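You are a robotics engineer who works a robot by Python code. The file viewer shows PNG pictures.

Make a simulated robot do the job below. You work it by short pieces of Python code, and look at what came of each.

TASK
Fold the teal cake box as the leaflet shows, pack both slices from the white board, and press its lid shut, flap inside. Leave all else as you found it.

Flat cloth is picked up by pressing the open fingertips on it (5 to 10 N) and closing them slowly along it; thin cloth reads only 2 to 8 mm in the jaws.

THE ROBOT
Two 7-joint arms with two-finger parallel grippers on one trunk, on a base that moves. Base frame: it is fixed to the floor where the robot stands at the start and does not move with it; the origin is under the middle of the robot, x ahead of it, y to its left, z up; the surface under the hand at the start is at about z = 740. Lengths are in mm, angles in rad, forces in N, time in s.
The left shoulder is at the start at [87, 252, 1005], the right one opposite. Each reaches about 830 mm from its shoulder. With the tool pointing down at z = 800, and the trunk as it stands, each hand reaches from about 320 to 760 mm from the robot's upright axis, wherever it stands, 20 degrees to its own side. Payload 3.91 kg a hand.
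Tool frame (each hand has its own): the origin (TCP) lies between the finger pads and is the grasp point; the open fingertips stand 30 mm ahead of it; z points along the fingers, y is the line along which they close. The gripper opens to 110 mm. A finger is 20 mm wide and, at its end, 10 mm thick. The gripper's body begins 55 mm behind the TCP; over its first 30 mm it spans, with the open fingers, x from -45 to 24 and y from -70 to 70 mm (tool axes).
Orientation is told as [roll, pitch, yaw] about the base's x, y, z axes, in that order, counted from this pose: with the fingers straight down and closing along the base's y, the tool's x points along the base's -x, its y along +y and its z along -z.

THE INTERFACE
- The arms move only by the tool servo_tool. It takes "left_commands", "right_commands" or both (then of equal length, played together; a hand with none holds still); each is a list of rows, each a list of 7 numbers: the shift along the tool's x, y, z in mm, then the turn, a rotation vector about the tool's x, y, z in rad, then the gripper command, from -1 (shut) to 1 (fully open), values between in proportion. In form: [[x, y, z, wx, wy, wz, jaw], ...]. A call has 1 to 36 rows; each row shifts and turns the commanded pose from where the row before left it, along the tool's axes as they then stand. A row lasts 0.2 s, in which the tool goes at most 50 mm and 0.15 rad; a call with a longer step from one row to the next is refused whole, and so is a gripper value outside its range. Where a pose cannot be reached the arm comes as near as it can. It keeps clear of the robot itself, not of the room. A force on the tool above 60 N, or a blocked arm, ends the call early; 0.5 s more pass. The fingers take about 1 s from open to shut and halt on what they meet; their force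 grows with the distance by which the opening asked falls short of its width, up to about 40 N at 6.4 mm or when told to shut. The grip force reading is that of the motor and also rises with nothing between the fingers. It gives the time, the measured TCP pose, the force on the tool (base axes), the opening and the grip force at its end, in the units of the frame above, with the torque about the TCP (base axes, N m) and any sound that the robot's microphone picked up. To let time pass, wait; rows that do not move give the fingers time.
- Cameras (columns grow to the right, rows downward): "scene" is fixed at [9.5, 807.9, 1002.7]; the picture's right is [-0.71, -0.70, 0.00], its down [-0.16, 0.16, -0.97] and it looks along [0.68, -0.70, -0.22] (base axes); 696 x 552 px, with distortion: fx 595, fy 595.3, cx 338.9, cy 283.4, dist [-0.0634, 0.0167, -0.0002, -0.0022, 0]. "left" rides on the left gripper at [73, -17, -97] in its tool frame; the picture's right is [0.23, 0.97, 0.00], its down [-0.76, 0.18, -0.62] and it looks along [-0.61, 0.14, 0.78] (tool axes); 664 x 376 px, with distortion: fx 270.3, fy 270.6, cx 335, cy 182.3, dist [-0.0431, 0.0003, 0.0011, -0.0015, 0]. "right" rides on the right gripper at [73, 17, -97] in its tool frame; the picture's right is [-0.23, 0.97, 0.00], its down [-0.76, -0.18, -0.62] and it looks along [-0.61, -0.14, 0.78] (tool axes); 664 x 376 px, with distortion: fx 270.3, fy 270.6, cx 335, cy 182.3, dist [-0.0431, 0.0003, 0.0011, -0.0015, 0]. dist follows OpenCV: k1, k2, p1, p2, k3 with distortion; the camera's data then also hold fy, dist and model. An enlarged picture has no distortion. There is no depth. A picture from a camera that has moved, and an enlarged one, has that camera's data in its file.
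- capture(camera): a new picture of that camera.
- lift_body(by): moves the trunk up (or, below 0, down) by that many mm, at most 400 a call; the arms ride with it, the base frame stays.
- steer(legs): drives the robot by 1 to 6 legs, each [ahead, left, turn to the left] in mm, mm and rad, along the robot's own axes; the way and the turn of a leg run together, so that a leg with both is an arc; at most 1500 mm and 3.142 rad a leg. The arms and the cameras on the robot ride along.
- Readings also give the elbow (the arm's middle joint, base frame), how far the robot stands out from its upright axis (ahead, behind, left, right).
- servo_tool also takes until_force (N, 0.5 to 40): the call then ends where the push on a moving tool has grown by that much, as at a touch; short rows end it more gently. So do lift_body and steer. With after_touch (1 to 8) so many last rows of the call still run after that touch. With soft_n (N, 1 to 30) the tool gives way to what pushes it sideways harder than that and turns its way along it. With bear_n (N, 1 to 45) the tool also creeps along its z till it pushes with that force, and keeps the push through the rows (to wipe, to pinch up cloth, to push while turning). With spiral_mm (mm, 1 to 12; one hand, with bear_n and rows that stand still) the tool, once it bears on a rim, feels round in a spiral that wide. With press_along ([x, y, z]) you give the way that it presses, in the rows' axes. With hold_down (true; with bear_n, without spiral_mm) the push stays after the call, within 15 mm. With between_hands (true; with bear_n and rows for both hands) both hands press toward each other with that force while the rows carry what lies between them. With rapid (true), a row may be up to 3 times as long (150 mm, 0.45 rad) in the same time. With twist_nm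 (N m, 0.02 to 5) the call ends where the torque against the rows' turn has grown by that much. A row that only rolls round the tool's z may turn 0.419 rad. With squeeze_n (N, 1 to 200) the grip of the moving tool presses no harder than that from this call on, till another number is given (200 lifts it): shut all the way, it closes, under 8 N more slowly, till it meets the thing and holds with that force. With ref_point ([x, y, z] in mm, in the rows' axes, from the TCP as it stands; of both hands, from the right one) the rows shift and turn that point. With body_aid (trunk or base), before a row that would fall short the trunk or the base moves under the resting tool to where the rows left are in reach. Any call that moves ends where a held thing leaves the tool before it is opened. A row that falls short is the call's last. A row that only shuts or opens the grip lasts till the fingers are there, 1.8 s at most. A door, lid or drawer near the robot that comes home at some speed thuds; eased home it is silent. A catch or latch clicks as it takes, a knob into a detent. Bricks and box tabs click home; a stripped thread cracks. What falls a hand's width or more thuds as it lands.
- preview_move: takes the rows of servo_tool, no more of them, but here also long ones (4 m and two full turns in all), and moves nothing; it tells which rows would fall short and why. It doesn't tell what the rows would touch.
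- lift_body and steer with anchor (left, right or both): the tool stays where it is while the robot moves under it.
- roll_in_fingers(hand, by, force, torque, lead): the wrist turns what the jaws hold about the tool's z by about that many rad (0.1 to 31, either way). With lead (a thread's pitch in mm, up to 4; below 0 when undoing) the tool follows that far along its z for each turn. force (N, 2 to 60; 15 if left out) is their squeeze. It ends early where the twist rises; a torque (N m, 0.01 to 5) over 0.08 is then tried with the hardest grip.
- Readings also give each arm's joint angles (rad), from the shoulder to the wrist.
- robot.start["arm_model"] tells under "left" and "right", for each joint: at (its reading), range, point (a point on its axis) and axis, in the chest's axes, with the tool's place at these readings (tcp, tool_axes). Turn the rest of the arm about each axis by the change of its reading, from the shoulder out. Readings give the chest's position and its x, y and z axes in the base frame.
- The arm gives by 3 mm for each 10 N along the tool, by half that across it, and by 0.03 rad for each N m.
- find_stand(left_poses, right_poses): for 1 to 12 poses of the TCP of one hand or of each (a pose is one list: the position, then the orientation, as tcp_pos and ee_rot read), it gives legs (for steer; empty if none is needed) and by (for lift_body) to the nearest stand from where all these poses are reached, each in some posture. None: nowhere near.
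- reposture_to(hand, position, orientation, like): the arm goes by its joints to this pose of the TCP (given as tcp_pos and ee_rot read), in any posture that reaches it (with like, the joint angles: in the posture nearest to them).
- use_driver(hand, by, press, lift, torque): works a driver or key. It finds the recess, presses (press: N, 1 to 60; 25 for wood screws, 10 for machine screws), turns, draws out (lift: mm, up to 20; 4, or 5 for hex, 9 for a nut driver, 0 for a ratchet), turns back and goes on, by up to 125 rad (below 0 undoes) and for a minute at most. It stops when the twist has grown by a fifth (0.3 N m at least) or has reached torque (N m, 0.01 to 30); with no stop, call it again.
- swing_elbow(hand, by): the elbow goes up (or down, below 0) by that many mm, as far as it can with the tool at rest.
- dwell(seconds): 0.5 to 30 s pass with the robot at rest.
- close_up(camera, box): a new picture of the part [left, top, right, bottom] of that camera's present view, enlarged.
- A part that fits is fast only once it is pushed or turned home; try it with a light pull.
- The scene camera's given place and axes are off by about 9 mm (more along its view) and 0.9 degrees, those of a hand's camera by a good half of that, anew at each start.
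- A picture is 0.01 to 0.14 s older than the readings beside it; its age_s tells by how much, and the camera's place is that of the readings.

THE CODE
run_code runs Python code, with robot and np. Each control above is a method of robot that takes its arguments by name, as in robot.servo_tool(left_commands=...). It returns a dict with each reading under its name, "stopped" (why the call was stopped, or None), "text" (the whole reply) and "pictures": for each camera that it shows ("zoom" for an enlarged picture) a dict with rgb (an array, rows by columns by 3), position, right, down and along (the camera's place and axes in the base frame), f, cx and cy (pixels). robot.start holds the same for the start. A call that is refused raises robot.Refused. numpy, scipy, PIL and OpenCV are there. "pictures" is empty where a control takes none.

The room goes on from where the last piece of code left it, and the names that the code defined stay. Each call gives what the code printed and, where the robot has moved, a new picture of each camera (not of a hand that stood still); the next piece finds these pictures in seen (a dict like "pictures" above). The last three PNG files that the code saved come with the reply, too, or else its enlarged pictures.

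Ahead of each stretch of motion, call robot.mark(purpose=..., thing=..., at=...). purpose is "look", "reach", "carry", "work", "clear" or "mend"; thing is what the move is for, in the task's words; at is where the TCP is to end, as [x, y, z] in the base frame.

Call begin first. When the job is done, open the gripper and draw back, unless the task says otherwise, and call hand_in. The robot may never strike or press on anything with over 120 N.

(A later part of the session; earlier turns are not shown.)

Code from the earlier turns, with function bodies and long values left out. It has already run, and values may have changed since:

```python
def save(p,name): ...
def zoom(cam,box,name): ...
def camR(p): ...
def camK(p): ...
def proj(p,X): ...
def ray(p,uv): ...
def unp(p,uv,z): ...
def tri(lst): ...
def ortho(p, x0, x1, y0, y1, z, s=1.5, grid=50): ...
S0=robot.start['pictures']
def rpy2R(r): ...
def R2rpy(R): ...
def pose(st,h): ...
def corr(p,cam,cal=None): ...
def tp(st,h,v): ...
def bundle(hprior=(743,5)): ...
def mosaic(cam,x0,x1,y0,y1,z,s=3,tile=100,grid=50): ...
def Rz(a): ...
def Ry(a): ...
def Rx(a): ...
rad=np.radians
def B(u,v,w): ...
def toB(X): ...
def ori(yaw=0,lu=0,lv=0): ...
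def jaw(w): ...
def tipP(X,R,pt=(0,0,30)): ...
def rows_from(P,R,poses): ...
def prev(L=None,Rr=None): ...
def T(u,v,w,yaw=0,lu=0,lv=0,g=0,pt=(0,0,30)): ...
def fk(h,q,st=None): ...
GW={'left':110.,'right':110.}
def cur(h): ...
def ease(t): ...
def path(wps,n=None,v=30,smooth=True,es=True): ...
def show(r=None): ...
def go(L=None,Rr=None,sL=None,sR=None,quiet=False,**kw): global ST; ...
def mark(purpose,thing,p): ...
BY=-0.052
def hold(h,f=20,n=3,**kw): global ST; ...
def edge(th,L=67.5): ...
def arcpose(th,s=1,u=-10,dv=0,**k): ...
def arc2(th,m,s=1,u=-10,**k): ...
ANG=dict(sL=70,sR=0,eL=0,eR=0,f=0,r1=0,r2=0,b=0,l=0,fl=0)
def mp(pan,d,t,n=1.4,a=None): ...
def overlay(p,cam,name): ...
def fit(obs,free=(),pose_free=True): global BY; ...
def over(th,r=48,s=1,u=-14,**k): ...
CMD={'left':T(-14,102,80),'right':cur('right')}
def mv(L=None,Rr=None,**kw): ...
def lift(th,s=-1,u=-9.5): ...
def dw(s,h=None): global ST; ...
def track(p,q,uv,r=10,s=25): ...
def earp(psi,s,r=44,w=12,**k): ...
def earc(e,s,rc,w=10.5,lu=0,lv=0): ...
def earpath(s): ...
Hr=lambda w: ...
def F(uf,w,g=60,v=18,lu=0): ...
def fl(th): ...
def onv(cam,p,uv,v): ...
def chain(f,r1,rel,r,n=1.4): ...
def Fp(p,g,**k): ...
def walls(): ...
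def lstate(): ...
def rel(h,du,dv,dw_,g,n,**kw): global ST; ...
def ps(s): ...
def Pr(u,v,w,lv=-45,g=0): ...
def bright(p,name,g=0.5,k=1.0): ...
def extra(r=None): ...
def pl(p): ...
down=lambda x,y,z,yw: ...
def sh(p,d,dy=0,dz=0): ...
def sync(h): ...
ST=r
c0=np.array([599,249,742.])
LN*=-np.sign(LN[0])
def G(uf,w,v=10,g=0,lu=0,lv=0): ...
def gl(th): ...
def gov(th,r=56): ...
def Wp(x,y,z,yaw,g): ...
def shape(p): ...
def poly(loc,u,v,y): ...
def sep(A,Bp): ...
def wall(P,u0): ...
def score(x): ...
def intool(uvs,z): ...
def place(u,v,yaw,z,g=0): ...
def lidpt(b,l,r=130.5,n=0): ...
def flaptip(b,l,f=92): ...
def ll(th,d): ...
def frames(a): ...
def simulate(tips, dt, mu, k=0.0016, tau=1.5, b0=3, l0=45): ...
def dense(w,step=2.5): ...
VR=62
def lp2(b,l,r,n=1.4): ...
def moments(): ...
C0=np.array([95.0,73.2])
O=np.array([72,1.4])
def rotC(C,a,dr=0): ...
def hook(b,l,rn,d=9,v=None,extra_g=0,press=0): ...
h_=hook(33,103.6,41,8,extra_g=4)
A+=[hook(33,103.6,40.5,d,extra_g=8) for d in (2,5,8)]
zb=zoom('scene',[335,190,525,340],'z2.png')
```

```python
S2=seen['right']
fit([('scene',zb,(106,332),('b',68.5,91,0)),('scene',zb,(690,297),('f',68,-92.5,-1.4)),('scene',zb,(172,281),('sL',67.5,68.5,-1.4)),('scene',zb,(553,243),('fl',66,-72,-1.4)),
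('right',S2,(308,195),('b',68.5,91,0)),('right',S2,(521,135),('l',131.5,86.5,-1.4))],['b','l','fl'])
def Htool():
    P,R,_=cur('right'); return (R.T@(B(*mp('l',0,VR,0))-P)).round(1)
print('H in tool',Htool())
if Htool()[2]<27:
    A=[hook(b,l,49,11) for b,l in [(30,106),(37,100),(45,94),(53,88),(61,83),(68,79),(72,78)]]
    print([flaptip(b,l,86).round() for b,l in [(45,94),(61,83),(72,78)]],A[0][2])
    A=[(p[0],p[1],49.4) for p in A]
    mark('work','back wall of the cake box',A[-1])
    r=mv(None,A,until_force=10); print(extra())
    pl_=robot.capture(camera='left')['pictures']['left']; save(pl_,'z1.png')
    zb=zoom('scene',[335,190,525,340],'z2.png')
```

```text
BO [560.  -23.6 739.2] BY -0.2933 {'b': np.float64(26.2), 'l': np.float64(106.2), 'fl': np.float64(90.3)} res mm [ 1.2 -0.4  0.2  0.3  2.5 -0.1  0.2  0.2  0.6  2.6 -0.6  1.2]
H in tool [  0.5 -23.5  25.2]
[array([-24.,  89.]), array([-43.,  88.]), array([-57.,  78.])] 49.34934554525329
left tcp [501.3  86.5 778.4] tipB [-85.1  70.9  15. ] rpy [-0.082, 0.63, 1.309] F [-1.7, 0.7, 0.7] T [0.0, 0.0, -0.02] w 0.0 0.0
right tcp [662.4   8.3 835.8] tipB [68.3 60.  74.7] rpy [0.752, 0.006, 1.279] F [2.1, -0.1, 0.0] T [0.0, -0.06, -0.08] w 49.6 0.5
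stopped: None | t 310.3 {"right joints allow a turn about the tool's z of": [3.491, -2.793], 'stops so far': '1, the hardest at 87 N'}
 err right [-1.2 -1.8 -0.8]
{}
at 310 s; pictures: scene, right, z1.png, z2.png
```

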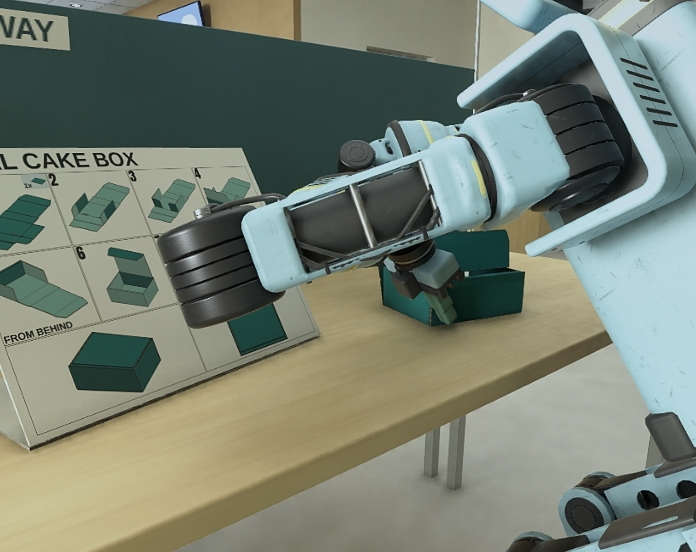

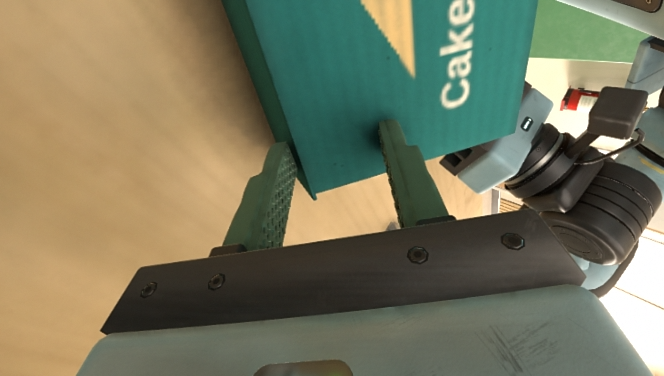

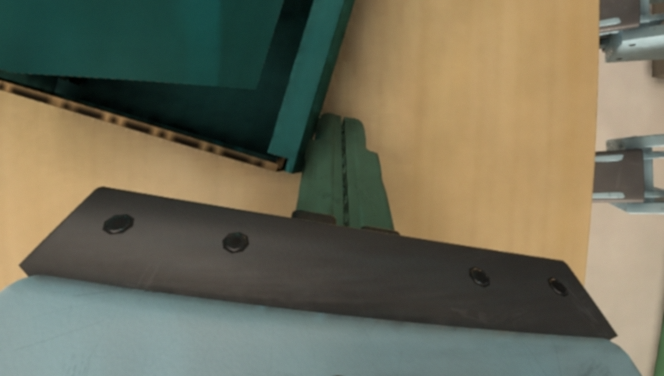

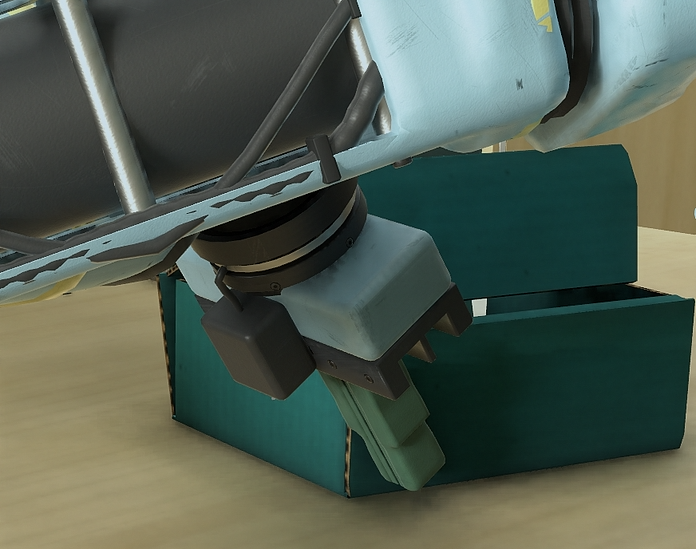

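```python
S2=seen['right']; ANG.update(b=72,l=78)
fit([('scene',zb,(158,277),('b',68.5,91,0)),('scene',zb,(693,297),('f',68,-92.5,-1.4)),('scene',zb,(174,281),('sL',67.5,68.5,-1.4)),('scene',zb,(637,281),('fl',66,-72,-1.4)),
('right',S2,(315,200),('b',68.5,91,0)),('right',S2,(515,134),('l',131.5,86.5,-1.4)),('left',pl_,(258,90),('fl',66,72,-1.4)),('left',pl_,(297,172),('f',68,92.5,-1.4))],['b','l','fl'])
print('flap tip',mp('fl',66,0,0).round(1),'H in tool',Htool())
if mp('fl',66,0,0)[0]>-61:
    A=[(*hook(b,l,49,11)[:2],49.4) for b,l in [(72.5,81),(73.5,84)]]+[hook(b,l,rn,11) for b,l,rn in [(75,85,57),(76,85,65),(77,85,74),(79,85,83),(81,85,92),(83,85,100),(85,84.5,100)]]
    mark('work','lid of the cake box',A[-1])
    r=mv(None,A,until_force=10); print(extra())
    pl_=robot.capture(camera='left')['pictures']['left']; save(pl_,'z1.png')
    zb=zoom('scene',[335,190,535,348],'z2.png')
    bright(zoom('left',[200,100,360,191],'z3.png'),'z3.png',0.7)
```

```text
BO [557.3 -20.8 739.2] BY -0.3158 {'b': np.float64(74.1), 'l': np.float64(76.0), 'fl': np.float64(88.7)} res mm [-0.4 -0.4  0.3  1.7  2.   0.2  0.1  0.5  1.4  1.9 -0.1  0.5  0.4 -1.3 -1.2  0.3]
flap tip [-57.4   0.   76.3] H in tool [ -1.9 -20.   21.4]
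left tcp [501.3  86.4 778.4] tipB [-83.2  67.   15. ] rpy [-0.082, 0.63, 1.307] F [-1.8, 0.5, 0.7] T [-0.04, -0.02, 0.0] w 0.0 0.0
right tcp [610.9  27.3 841.8] tipB [27.3 62.2 73.9] rpy [0.292, 0.003, 1.258] F [1.9, -1.5, -1.7] T [0.01, -0.04, 0.01] w 100.8 1.0
stopped: None | t 313.0 {"right joints allow a turn about the tool's z of": [3.316, -3.142], 'stops so far': '1, the hardest at 87 N'}
 err right [-0.9  0.4 -0.7]
{}
at 313 s; pictures: scene, right, z1.png, z2.png, z3.png
```

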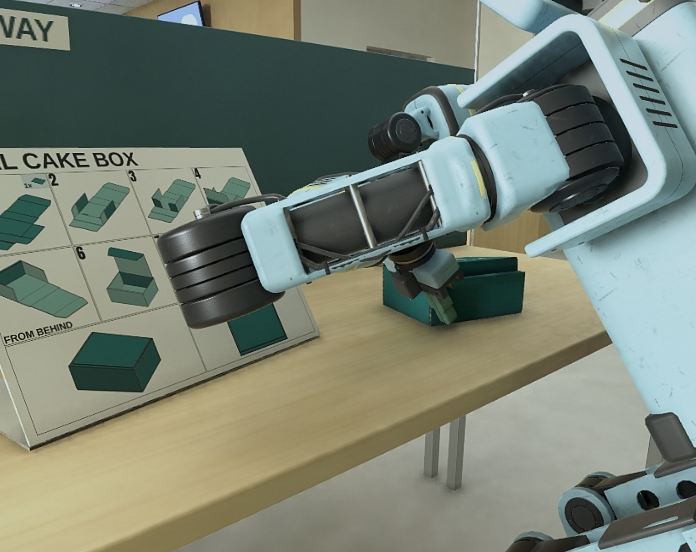

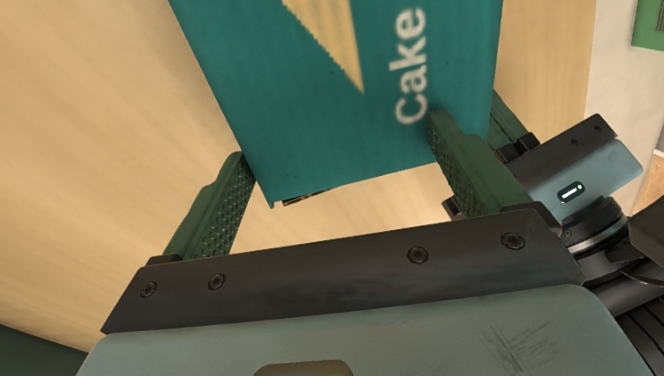

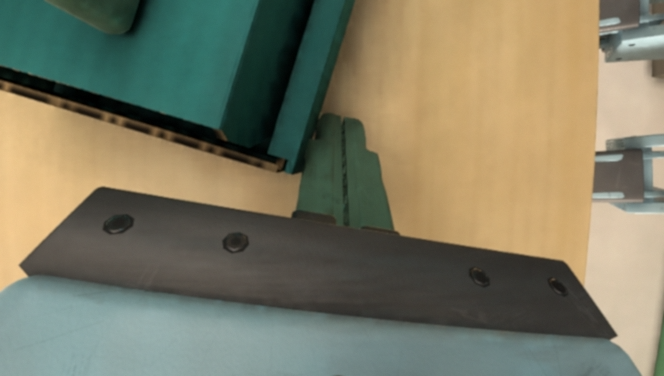

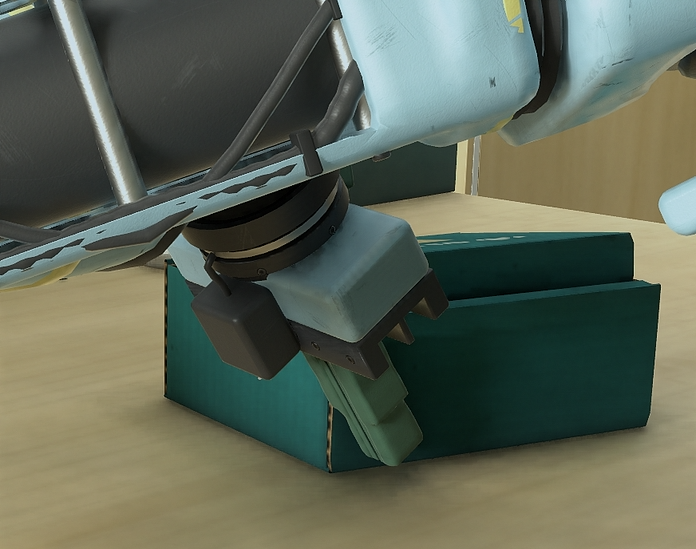

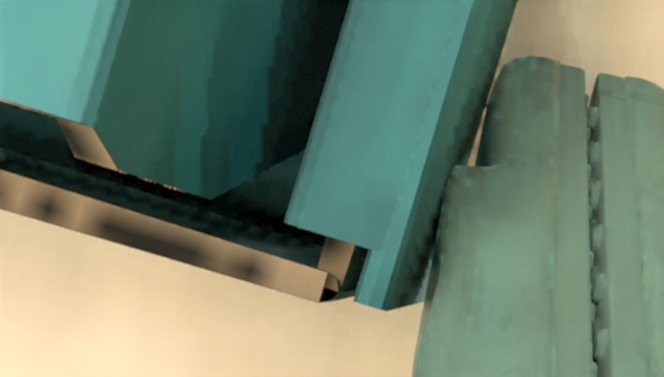

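```python
A=[hook(87,86,100,11),hook(89,87.5,100,11.5),hook(90,89,100,12),hook(90.5,90,100,12),hook(90.5,90,100,12,press=3)]
A=[(p[0],p[1],GW['right']) for p in A]
mark('work','lid of the cake box',A[-1])
r=mv(None,A,until_force=18); print(extra())
pl_=robot.capture(camera='left')['pictures']['left']; save(pl_,'z1.png')
zb=zoom('scene',[365,220,535,354],'z2.png')
bright(zoom('left',[200,100,360,191],'z3.png'),'z3.png',0.7)
```

```text
left tcp [501.1  86.5 778.4] tipB [-83.4  67.1  15. ] rpy [-0.081, 0.629, 1.309] F [-1.8, 1.6, 0.6] T [-0.01, -0.01, 0.0] w 0.0 0.0
right tcp [602.3  29.7 835.8] tipB [23.4 62.  66.8] rpy [0.121, -0.002, 1.257] F [5.3, -1.5, 12.8] T [0.16, 0.46, 0.02] w 100.3 0.1
stopped: None | t 314.5 {"right joints allow a turn about the tool's z of": [2.094, -3.316], 'stops so far': '1, the hardest at 87 N'}
 err right [ 2.2 -0.   5. ]
{}
at 315 s; pictures: scene, right, z1.png, z2.png, z3.png
```

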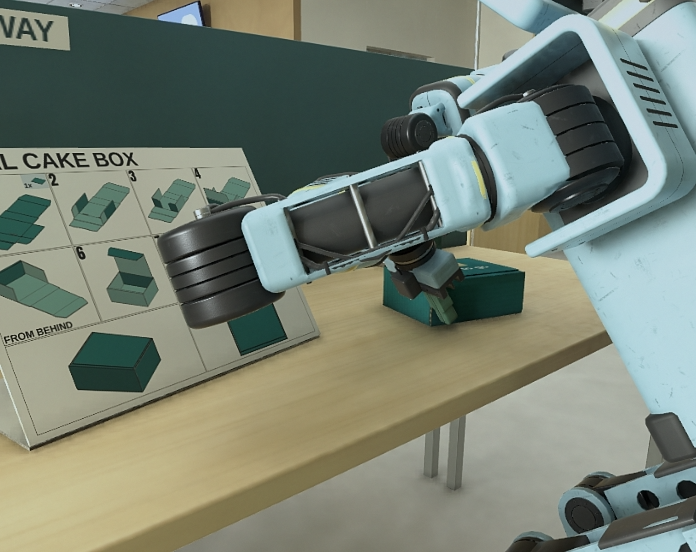

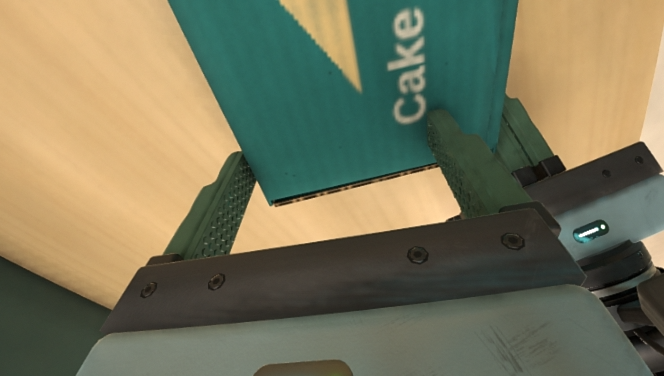

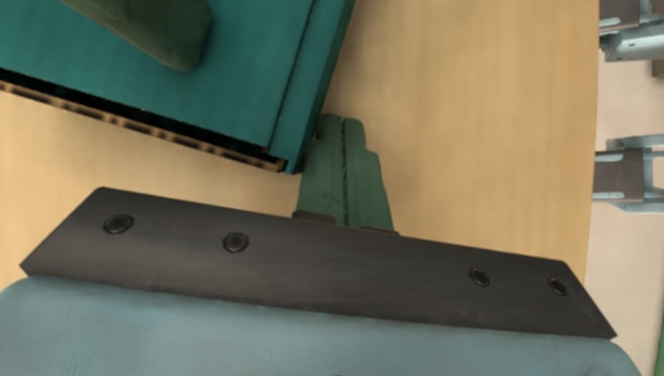

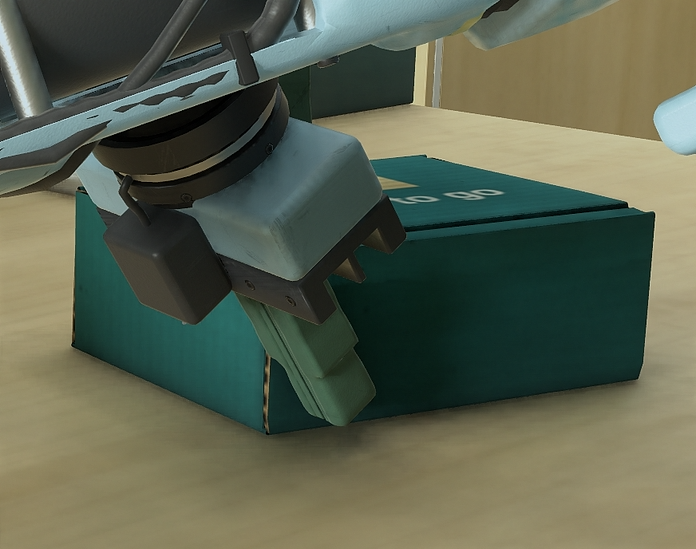

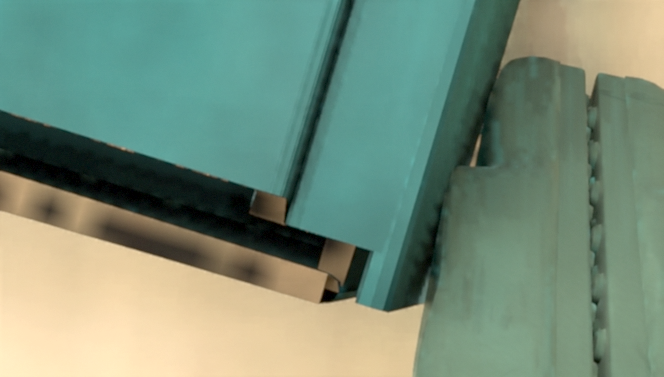

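```python
dn=[float(a) for a in cur('right')[1].T@[0,0,-1]]
r=rel('right',0,0,0,GW['right'],4,bear_n=16,press_along=dn,hold_down=True); print(extra()); show()
for k in range(3):
    dw(3,'right'); print(toB(tp(ST,'right',[0,50,30])).round(1),ST['right_wrist_torque'],extra())
zb=zoom('scene',[470,245,535,296],'z2.png'); bright(zb,'z2.png',0.7)
zl=zoom('left',[200,100,360,191],'z3.png'); bright(zl,'z3.png',0.7)
```

```text
{'right_still pressing with': 16}
left tcp [499.2  86.8 777.1] tipB [-85.3  66.8  13.7] rpy [-0.081, 0.629, 1.311] F [-2.2, 2.0, 0.5] T [-0.01, -0.04, -0.01] w 0.0 0.1
right tcp [602.3  29.9 835.6] tipB [23.3 62.2 66.6] rpy [0.125, -0.001, 1.259] F [5.2, -2.7, 14.3] T [0.16, 0.53, 0.03] w 100.3 0.1
stopped: None | t 315.5 {'left_mean force': [-2.5, 1.41, 0.06], 'right_mean force': [5.05, -2.86, 14.52], 'right_still pressing with': 16, "right joints allow a turn about the tool's z of": [2.094, -3.316], 'stops so far': '1, the hardest at 87 N'}
dwell 318.5 {'right_force': [4.9, -3.3, 13.8], 'right_mean force': [5.32, -2.64, 14.04]} []
[-27.6  62.   69.7] [0.11, 0.5, 0.01] {'right_still pressing with': 16}
dwell 321.5 {'right_force': [4.3, -2.2, 13.8], 'right_mean force': [4.82, -2.72, 14.39]} []
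[-27.7  62.   69.5] [0.16, 0.53, 0.05] {'right_still pressing with': 16}
dwell 324.5 {'right_force': [4.4, -2.7, 14.5], 'right_mean force': [4.6, -2.5, 14.24]} []
[-27.8  62.1  69.5] [0.18, 0.49, 0.07] {'right_still pressing with': 16}
at 325 s; pictures: scene, right, z2.png, z3.png
```

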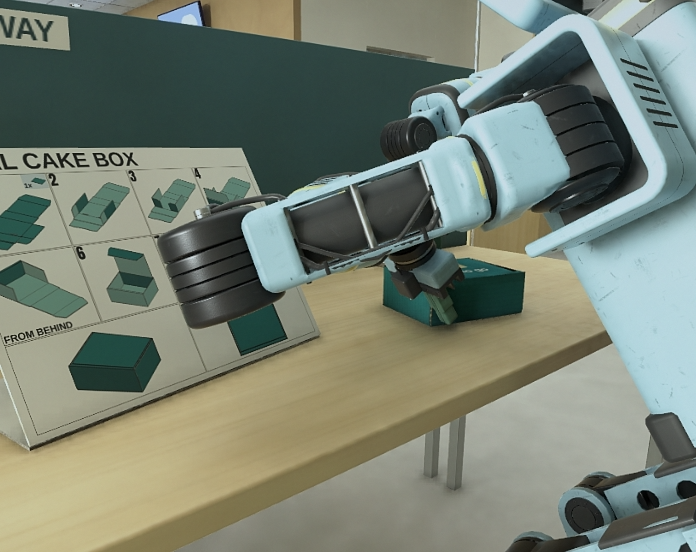

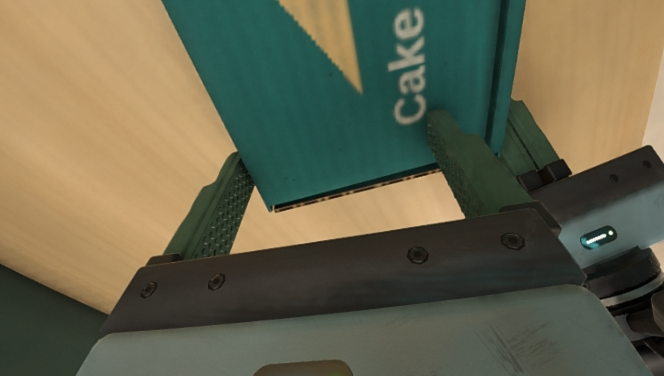

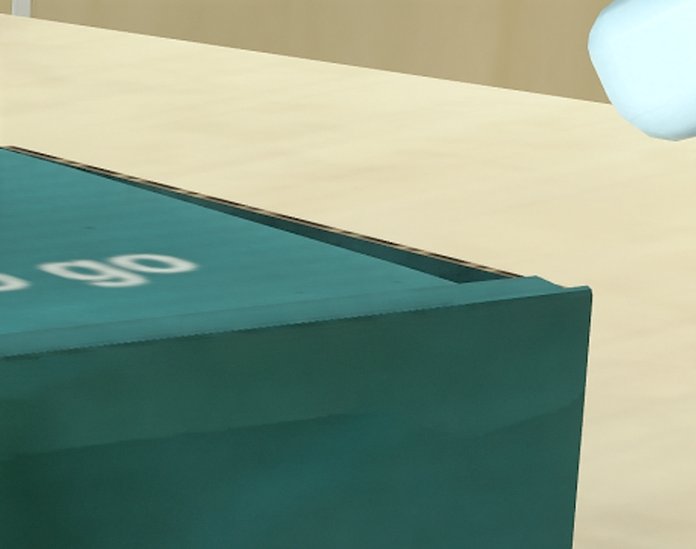

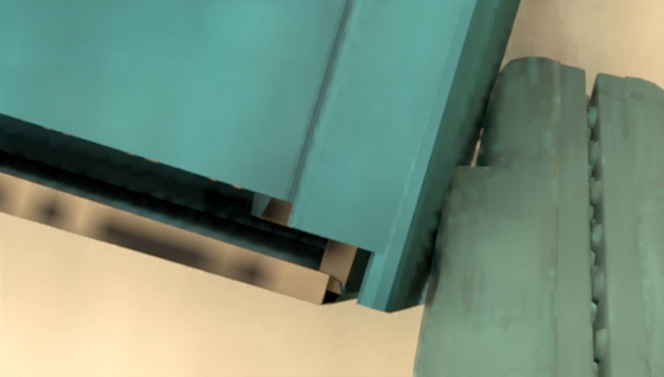

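```python
print(sync('right')); P,R,g=CMD['right']; P2=P+Rz(BY)@[2,0,6]
A=[(P2,R,110),(P2+[0,0,4],R,110)]+path([(P2+[0,0,4],R,110),(P2+[2,-2,35],R,110),T(25,25,125,yaw=90,lu=3,g=110)],n=5)
mark('clear','teal cake box',A[-1])
r=mv(None,A); print(extra())
zb=zoom('scene',[365,220,535,354],'z1.png')
dw(3,'left'); print(extra())
zb2=zoom('scene',[365,220,535,354],'z2.png')
zl=zoom('left',[200,100,360,191],'z3.png'); bright(zl,'z3.png',0.7)
```

```text
[20.  62.5 55.3]
left tcp [500.3  87.1 778.2] tipB [-84.3  67.4  14.8] rpy [-0.081, 0.629, 1.309] F [0.3, 0.1, 0.5] T [0.01, -0.02, 0.01] w 0.5 0.0
right tcp [591.   -5.6 896. ] tipB [ 26.1  24.7 126.8] rpy [0.039, 0.005, 1.26] F [-0.2, -0.5, 0.0] T [0.0, 0.0, 0.0] w 110.2 0.2
stopped: None | t 326.3 {"right joints allow a turn about the tool's z of": [2.793, -3.316], 'stops so far': '1, the hardest at 87 N'}
 err right [ 0.7 -0.1  1.8]
{}
dwell 329.3 {'left_force': [0.1, -0.1, 0.1], 'left_mean force': [-0.09, -0.13, -0.15]} []
{}
at 329 s; pictures: scene, right, z1.png, z2.png, z3.png
```

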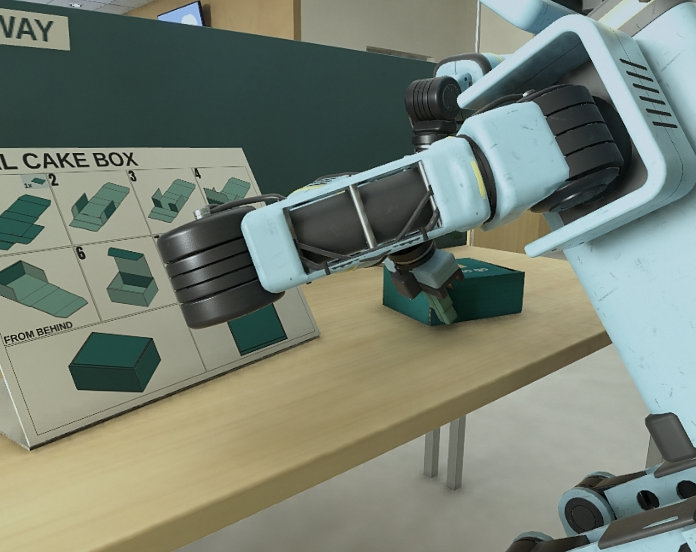

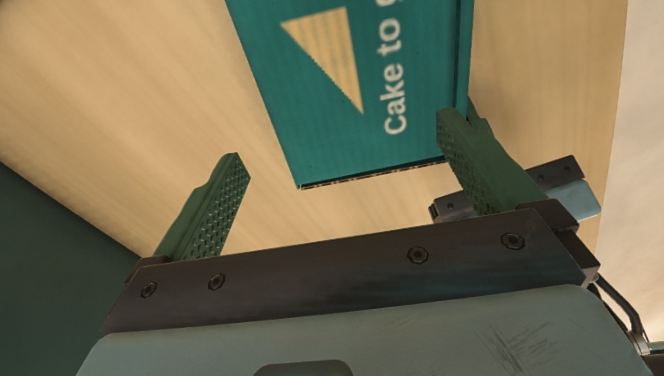

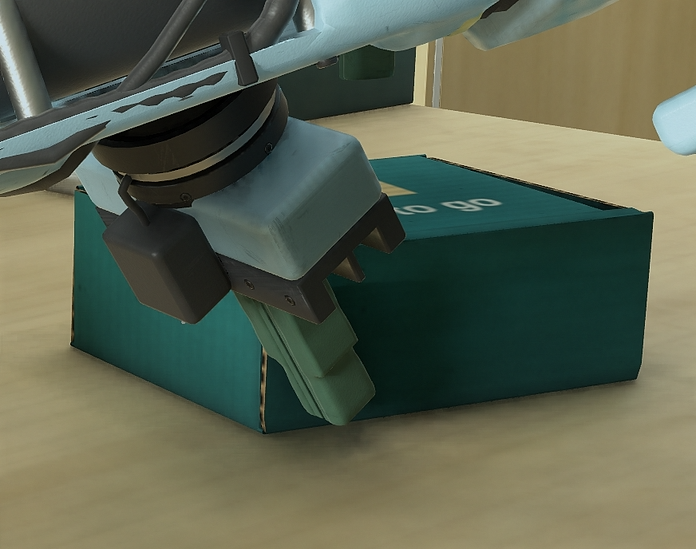

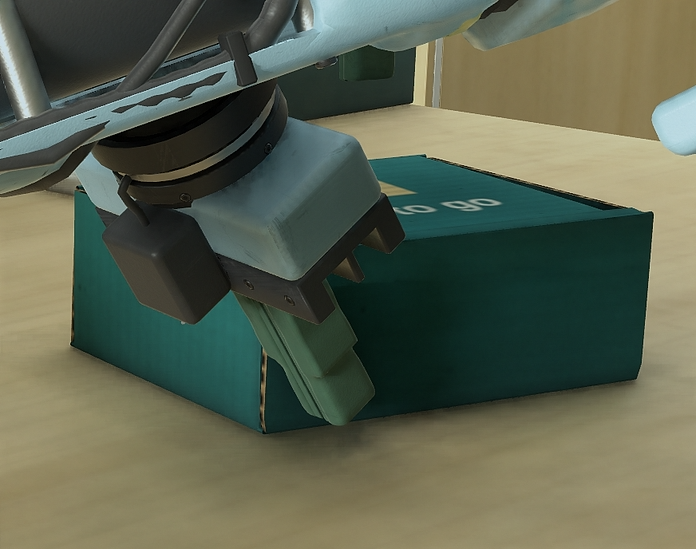

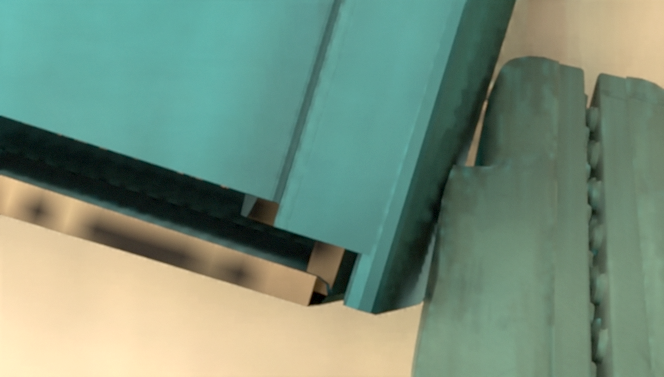

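```python
sync('left'); sync('right')
L=path([CMD['left'],T(-89,78,32,yaw=93,lu=-1,lv=33),T(-84,108,95,yaw=92,lu=2,lv=22,g=10),T(-62,135,150,yaw=90,lu=3,lv=10,g=110)],n=8)
Rr=path([CMD['right'],T(40,-190,160,yaw=80,g=110)],n=8)
t=prev(L,Rr)['text']; print(t)
if t.startswith('every'):
    mark('clear','teal cake box',L[-1])
    r=mv(L,Rr); print(extra(),(np.array(ST['left_elbow'])-c0)@LN)
    zb=zoom('scene',[365,220,535,354],'z1.png')
    dw(10,'left'); print(extra())
    zb2=zoom('scene',[365,220,535,354],'z1.png')
    print([track(zb,zb2,uv) for uv in [(480,203),(425,156),(652,213),(76,190)]])
    sN=robot.capture(camera='scene')['pictures']['scene']
    print('leaflet',[track(S0['scene'],sN,uv) for uv in [(100,160),(318,337),(31,448)]])
    print('board',unp(corr(robot.capture(camera='right')['pictures']['right'],'right'),(335,182),750))
```

```text
every row is in reach
left tcp [544.4 130.1 919.4] tipB [-60.8 134.2 150.7] rpy [0.058, 0.175, 1.265] F [-0.6, 0.6, 0.6] T [0.04, 0.03, 0.0] w 109.8 0.1
right tcp [ 534.  -214.   929.6] tipB [  37.9 -190.8  160.4] rpy [-0.003, -0.003, 1.081] F [-0.1, 0.1, 0.1] T [-0.02, -0.04, 0.01] w 110.2 0.1
stopped: None | t 331.4 {"left joints allow a turn about the tool's z of": [2.793, -3.491], "right joints allow a turn about the tool's z of": [2.618, -3.491], 'stops so far': '1, the hardest at 87 N'}
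 err left [ 1.3 -0.8  0.7]
 err right [-2.2 -0.9  0.4]
{} 160.56350820521072
dwell 341.4 {'left_force': [-0.3, -0.3, 0.3], 'left_mean force': [-0.09, 0.03, -0.07]} []
{}
[((480, 203), 1.0), ((425, 156), 1.0), ((652, 213), 1.0), ((76, 190), 1.0)]
Traceback (most recent call last):
  File "code105", line 14, in <module>
    print('leaflet',[track(S0['scene'],sN,uv) for uv in [(100,160),(318,337),(31,448)]])
                     ~~~~~^^^^^^^^^^^^^^^^^^^
  File "code34", line 8, in track
    m=cv2.matchTemplate(w,t,cv2.TM_CCOEFF_NORMED); _,mx,_,l=cv2.minMaxLoc(m); return (u+l[0]-s,v+l[1]-s),round(mx,2)
cv2.error: OpenCV(4.12.0) /io/opencv/modules/imgproc/src/templmatch.cpp:1179: error: (-215:Assertion failed) _img.size().height <= _templ.size().height && _img.size().width <= _templ.size().width in function 'matchTemplate'
at 341 s; pictures: scene, right, left, z1.png
```

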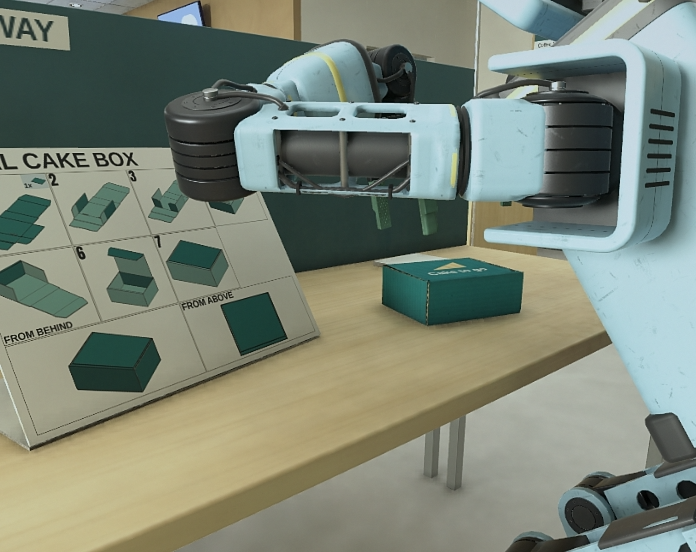

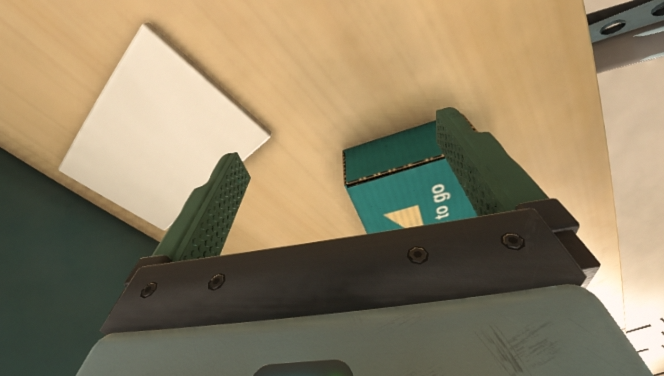

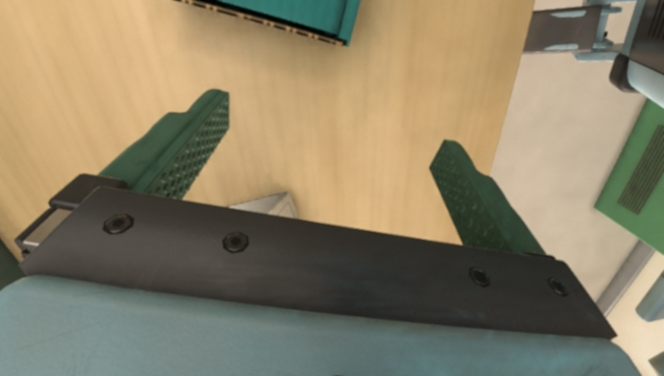

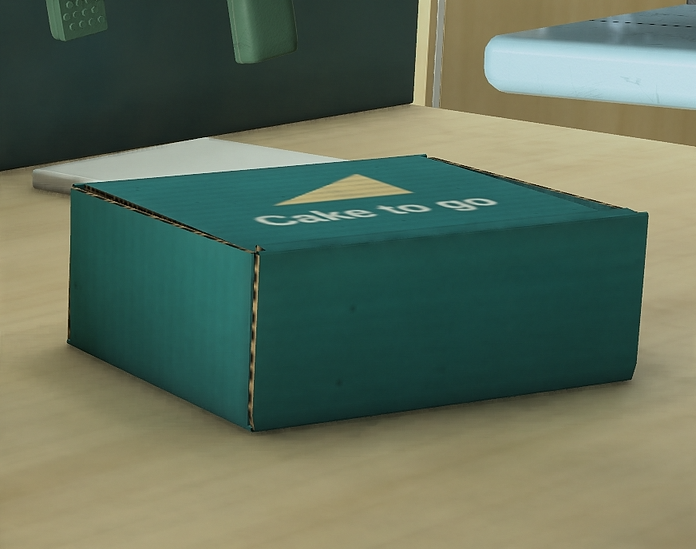

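```python
print('leaflet',[track(S0['scene'],sN,uv,s=8) for uv in [(100,160),(318,337),(31,448)]])
print('board corner now',unp(corr(seen['right'],'right'),(269,135),749).round(1),'at the start [642.7,-208.4]')
```

```text
leaflet [((100, 160), 1.0), ((318, 337), 0.97), ((31, 448), 1.0)]
board corner now [ 645. -210.  749.] at the start [642.7,-208.4]
at 341 s; pictures: none, as the robot has not moved
```

Request:
hand_in()

```text
Handed in.
```

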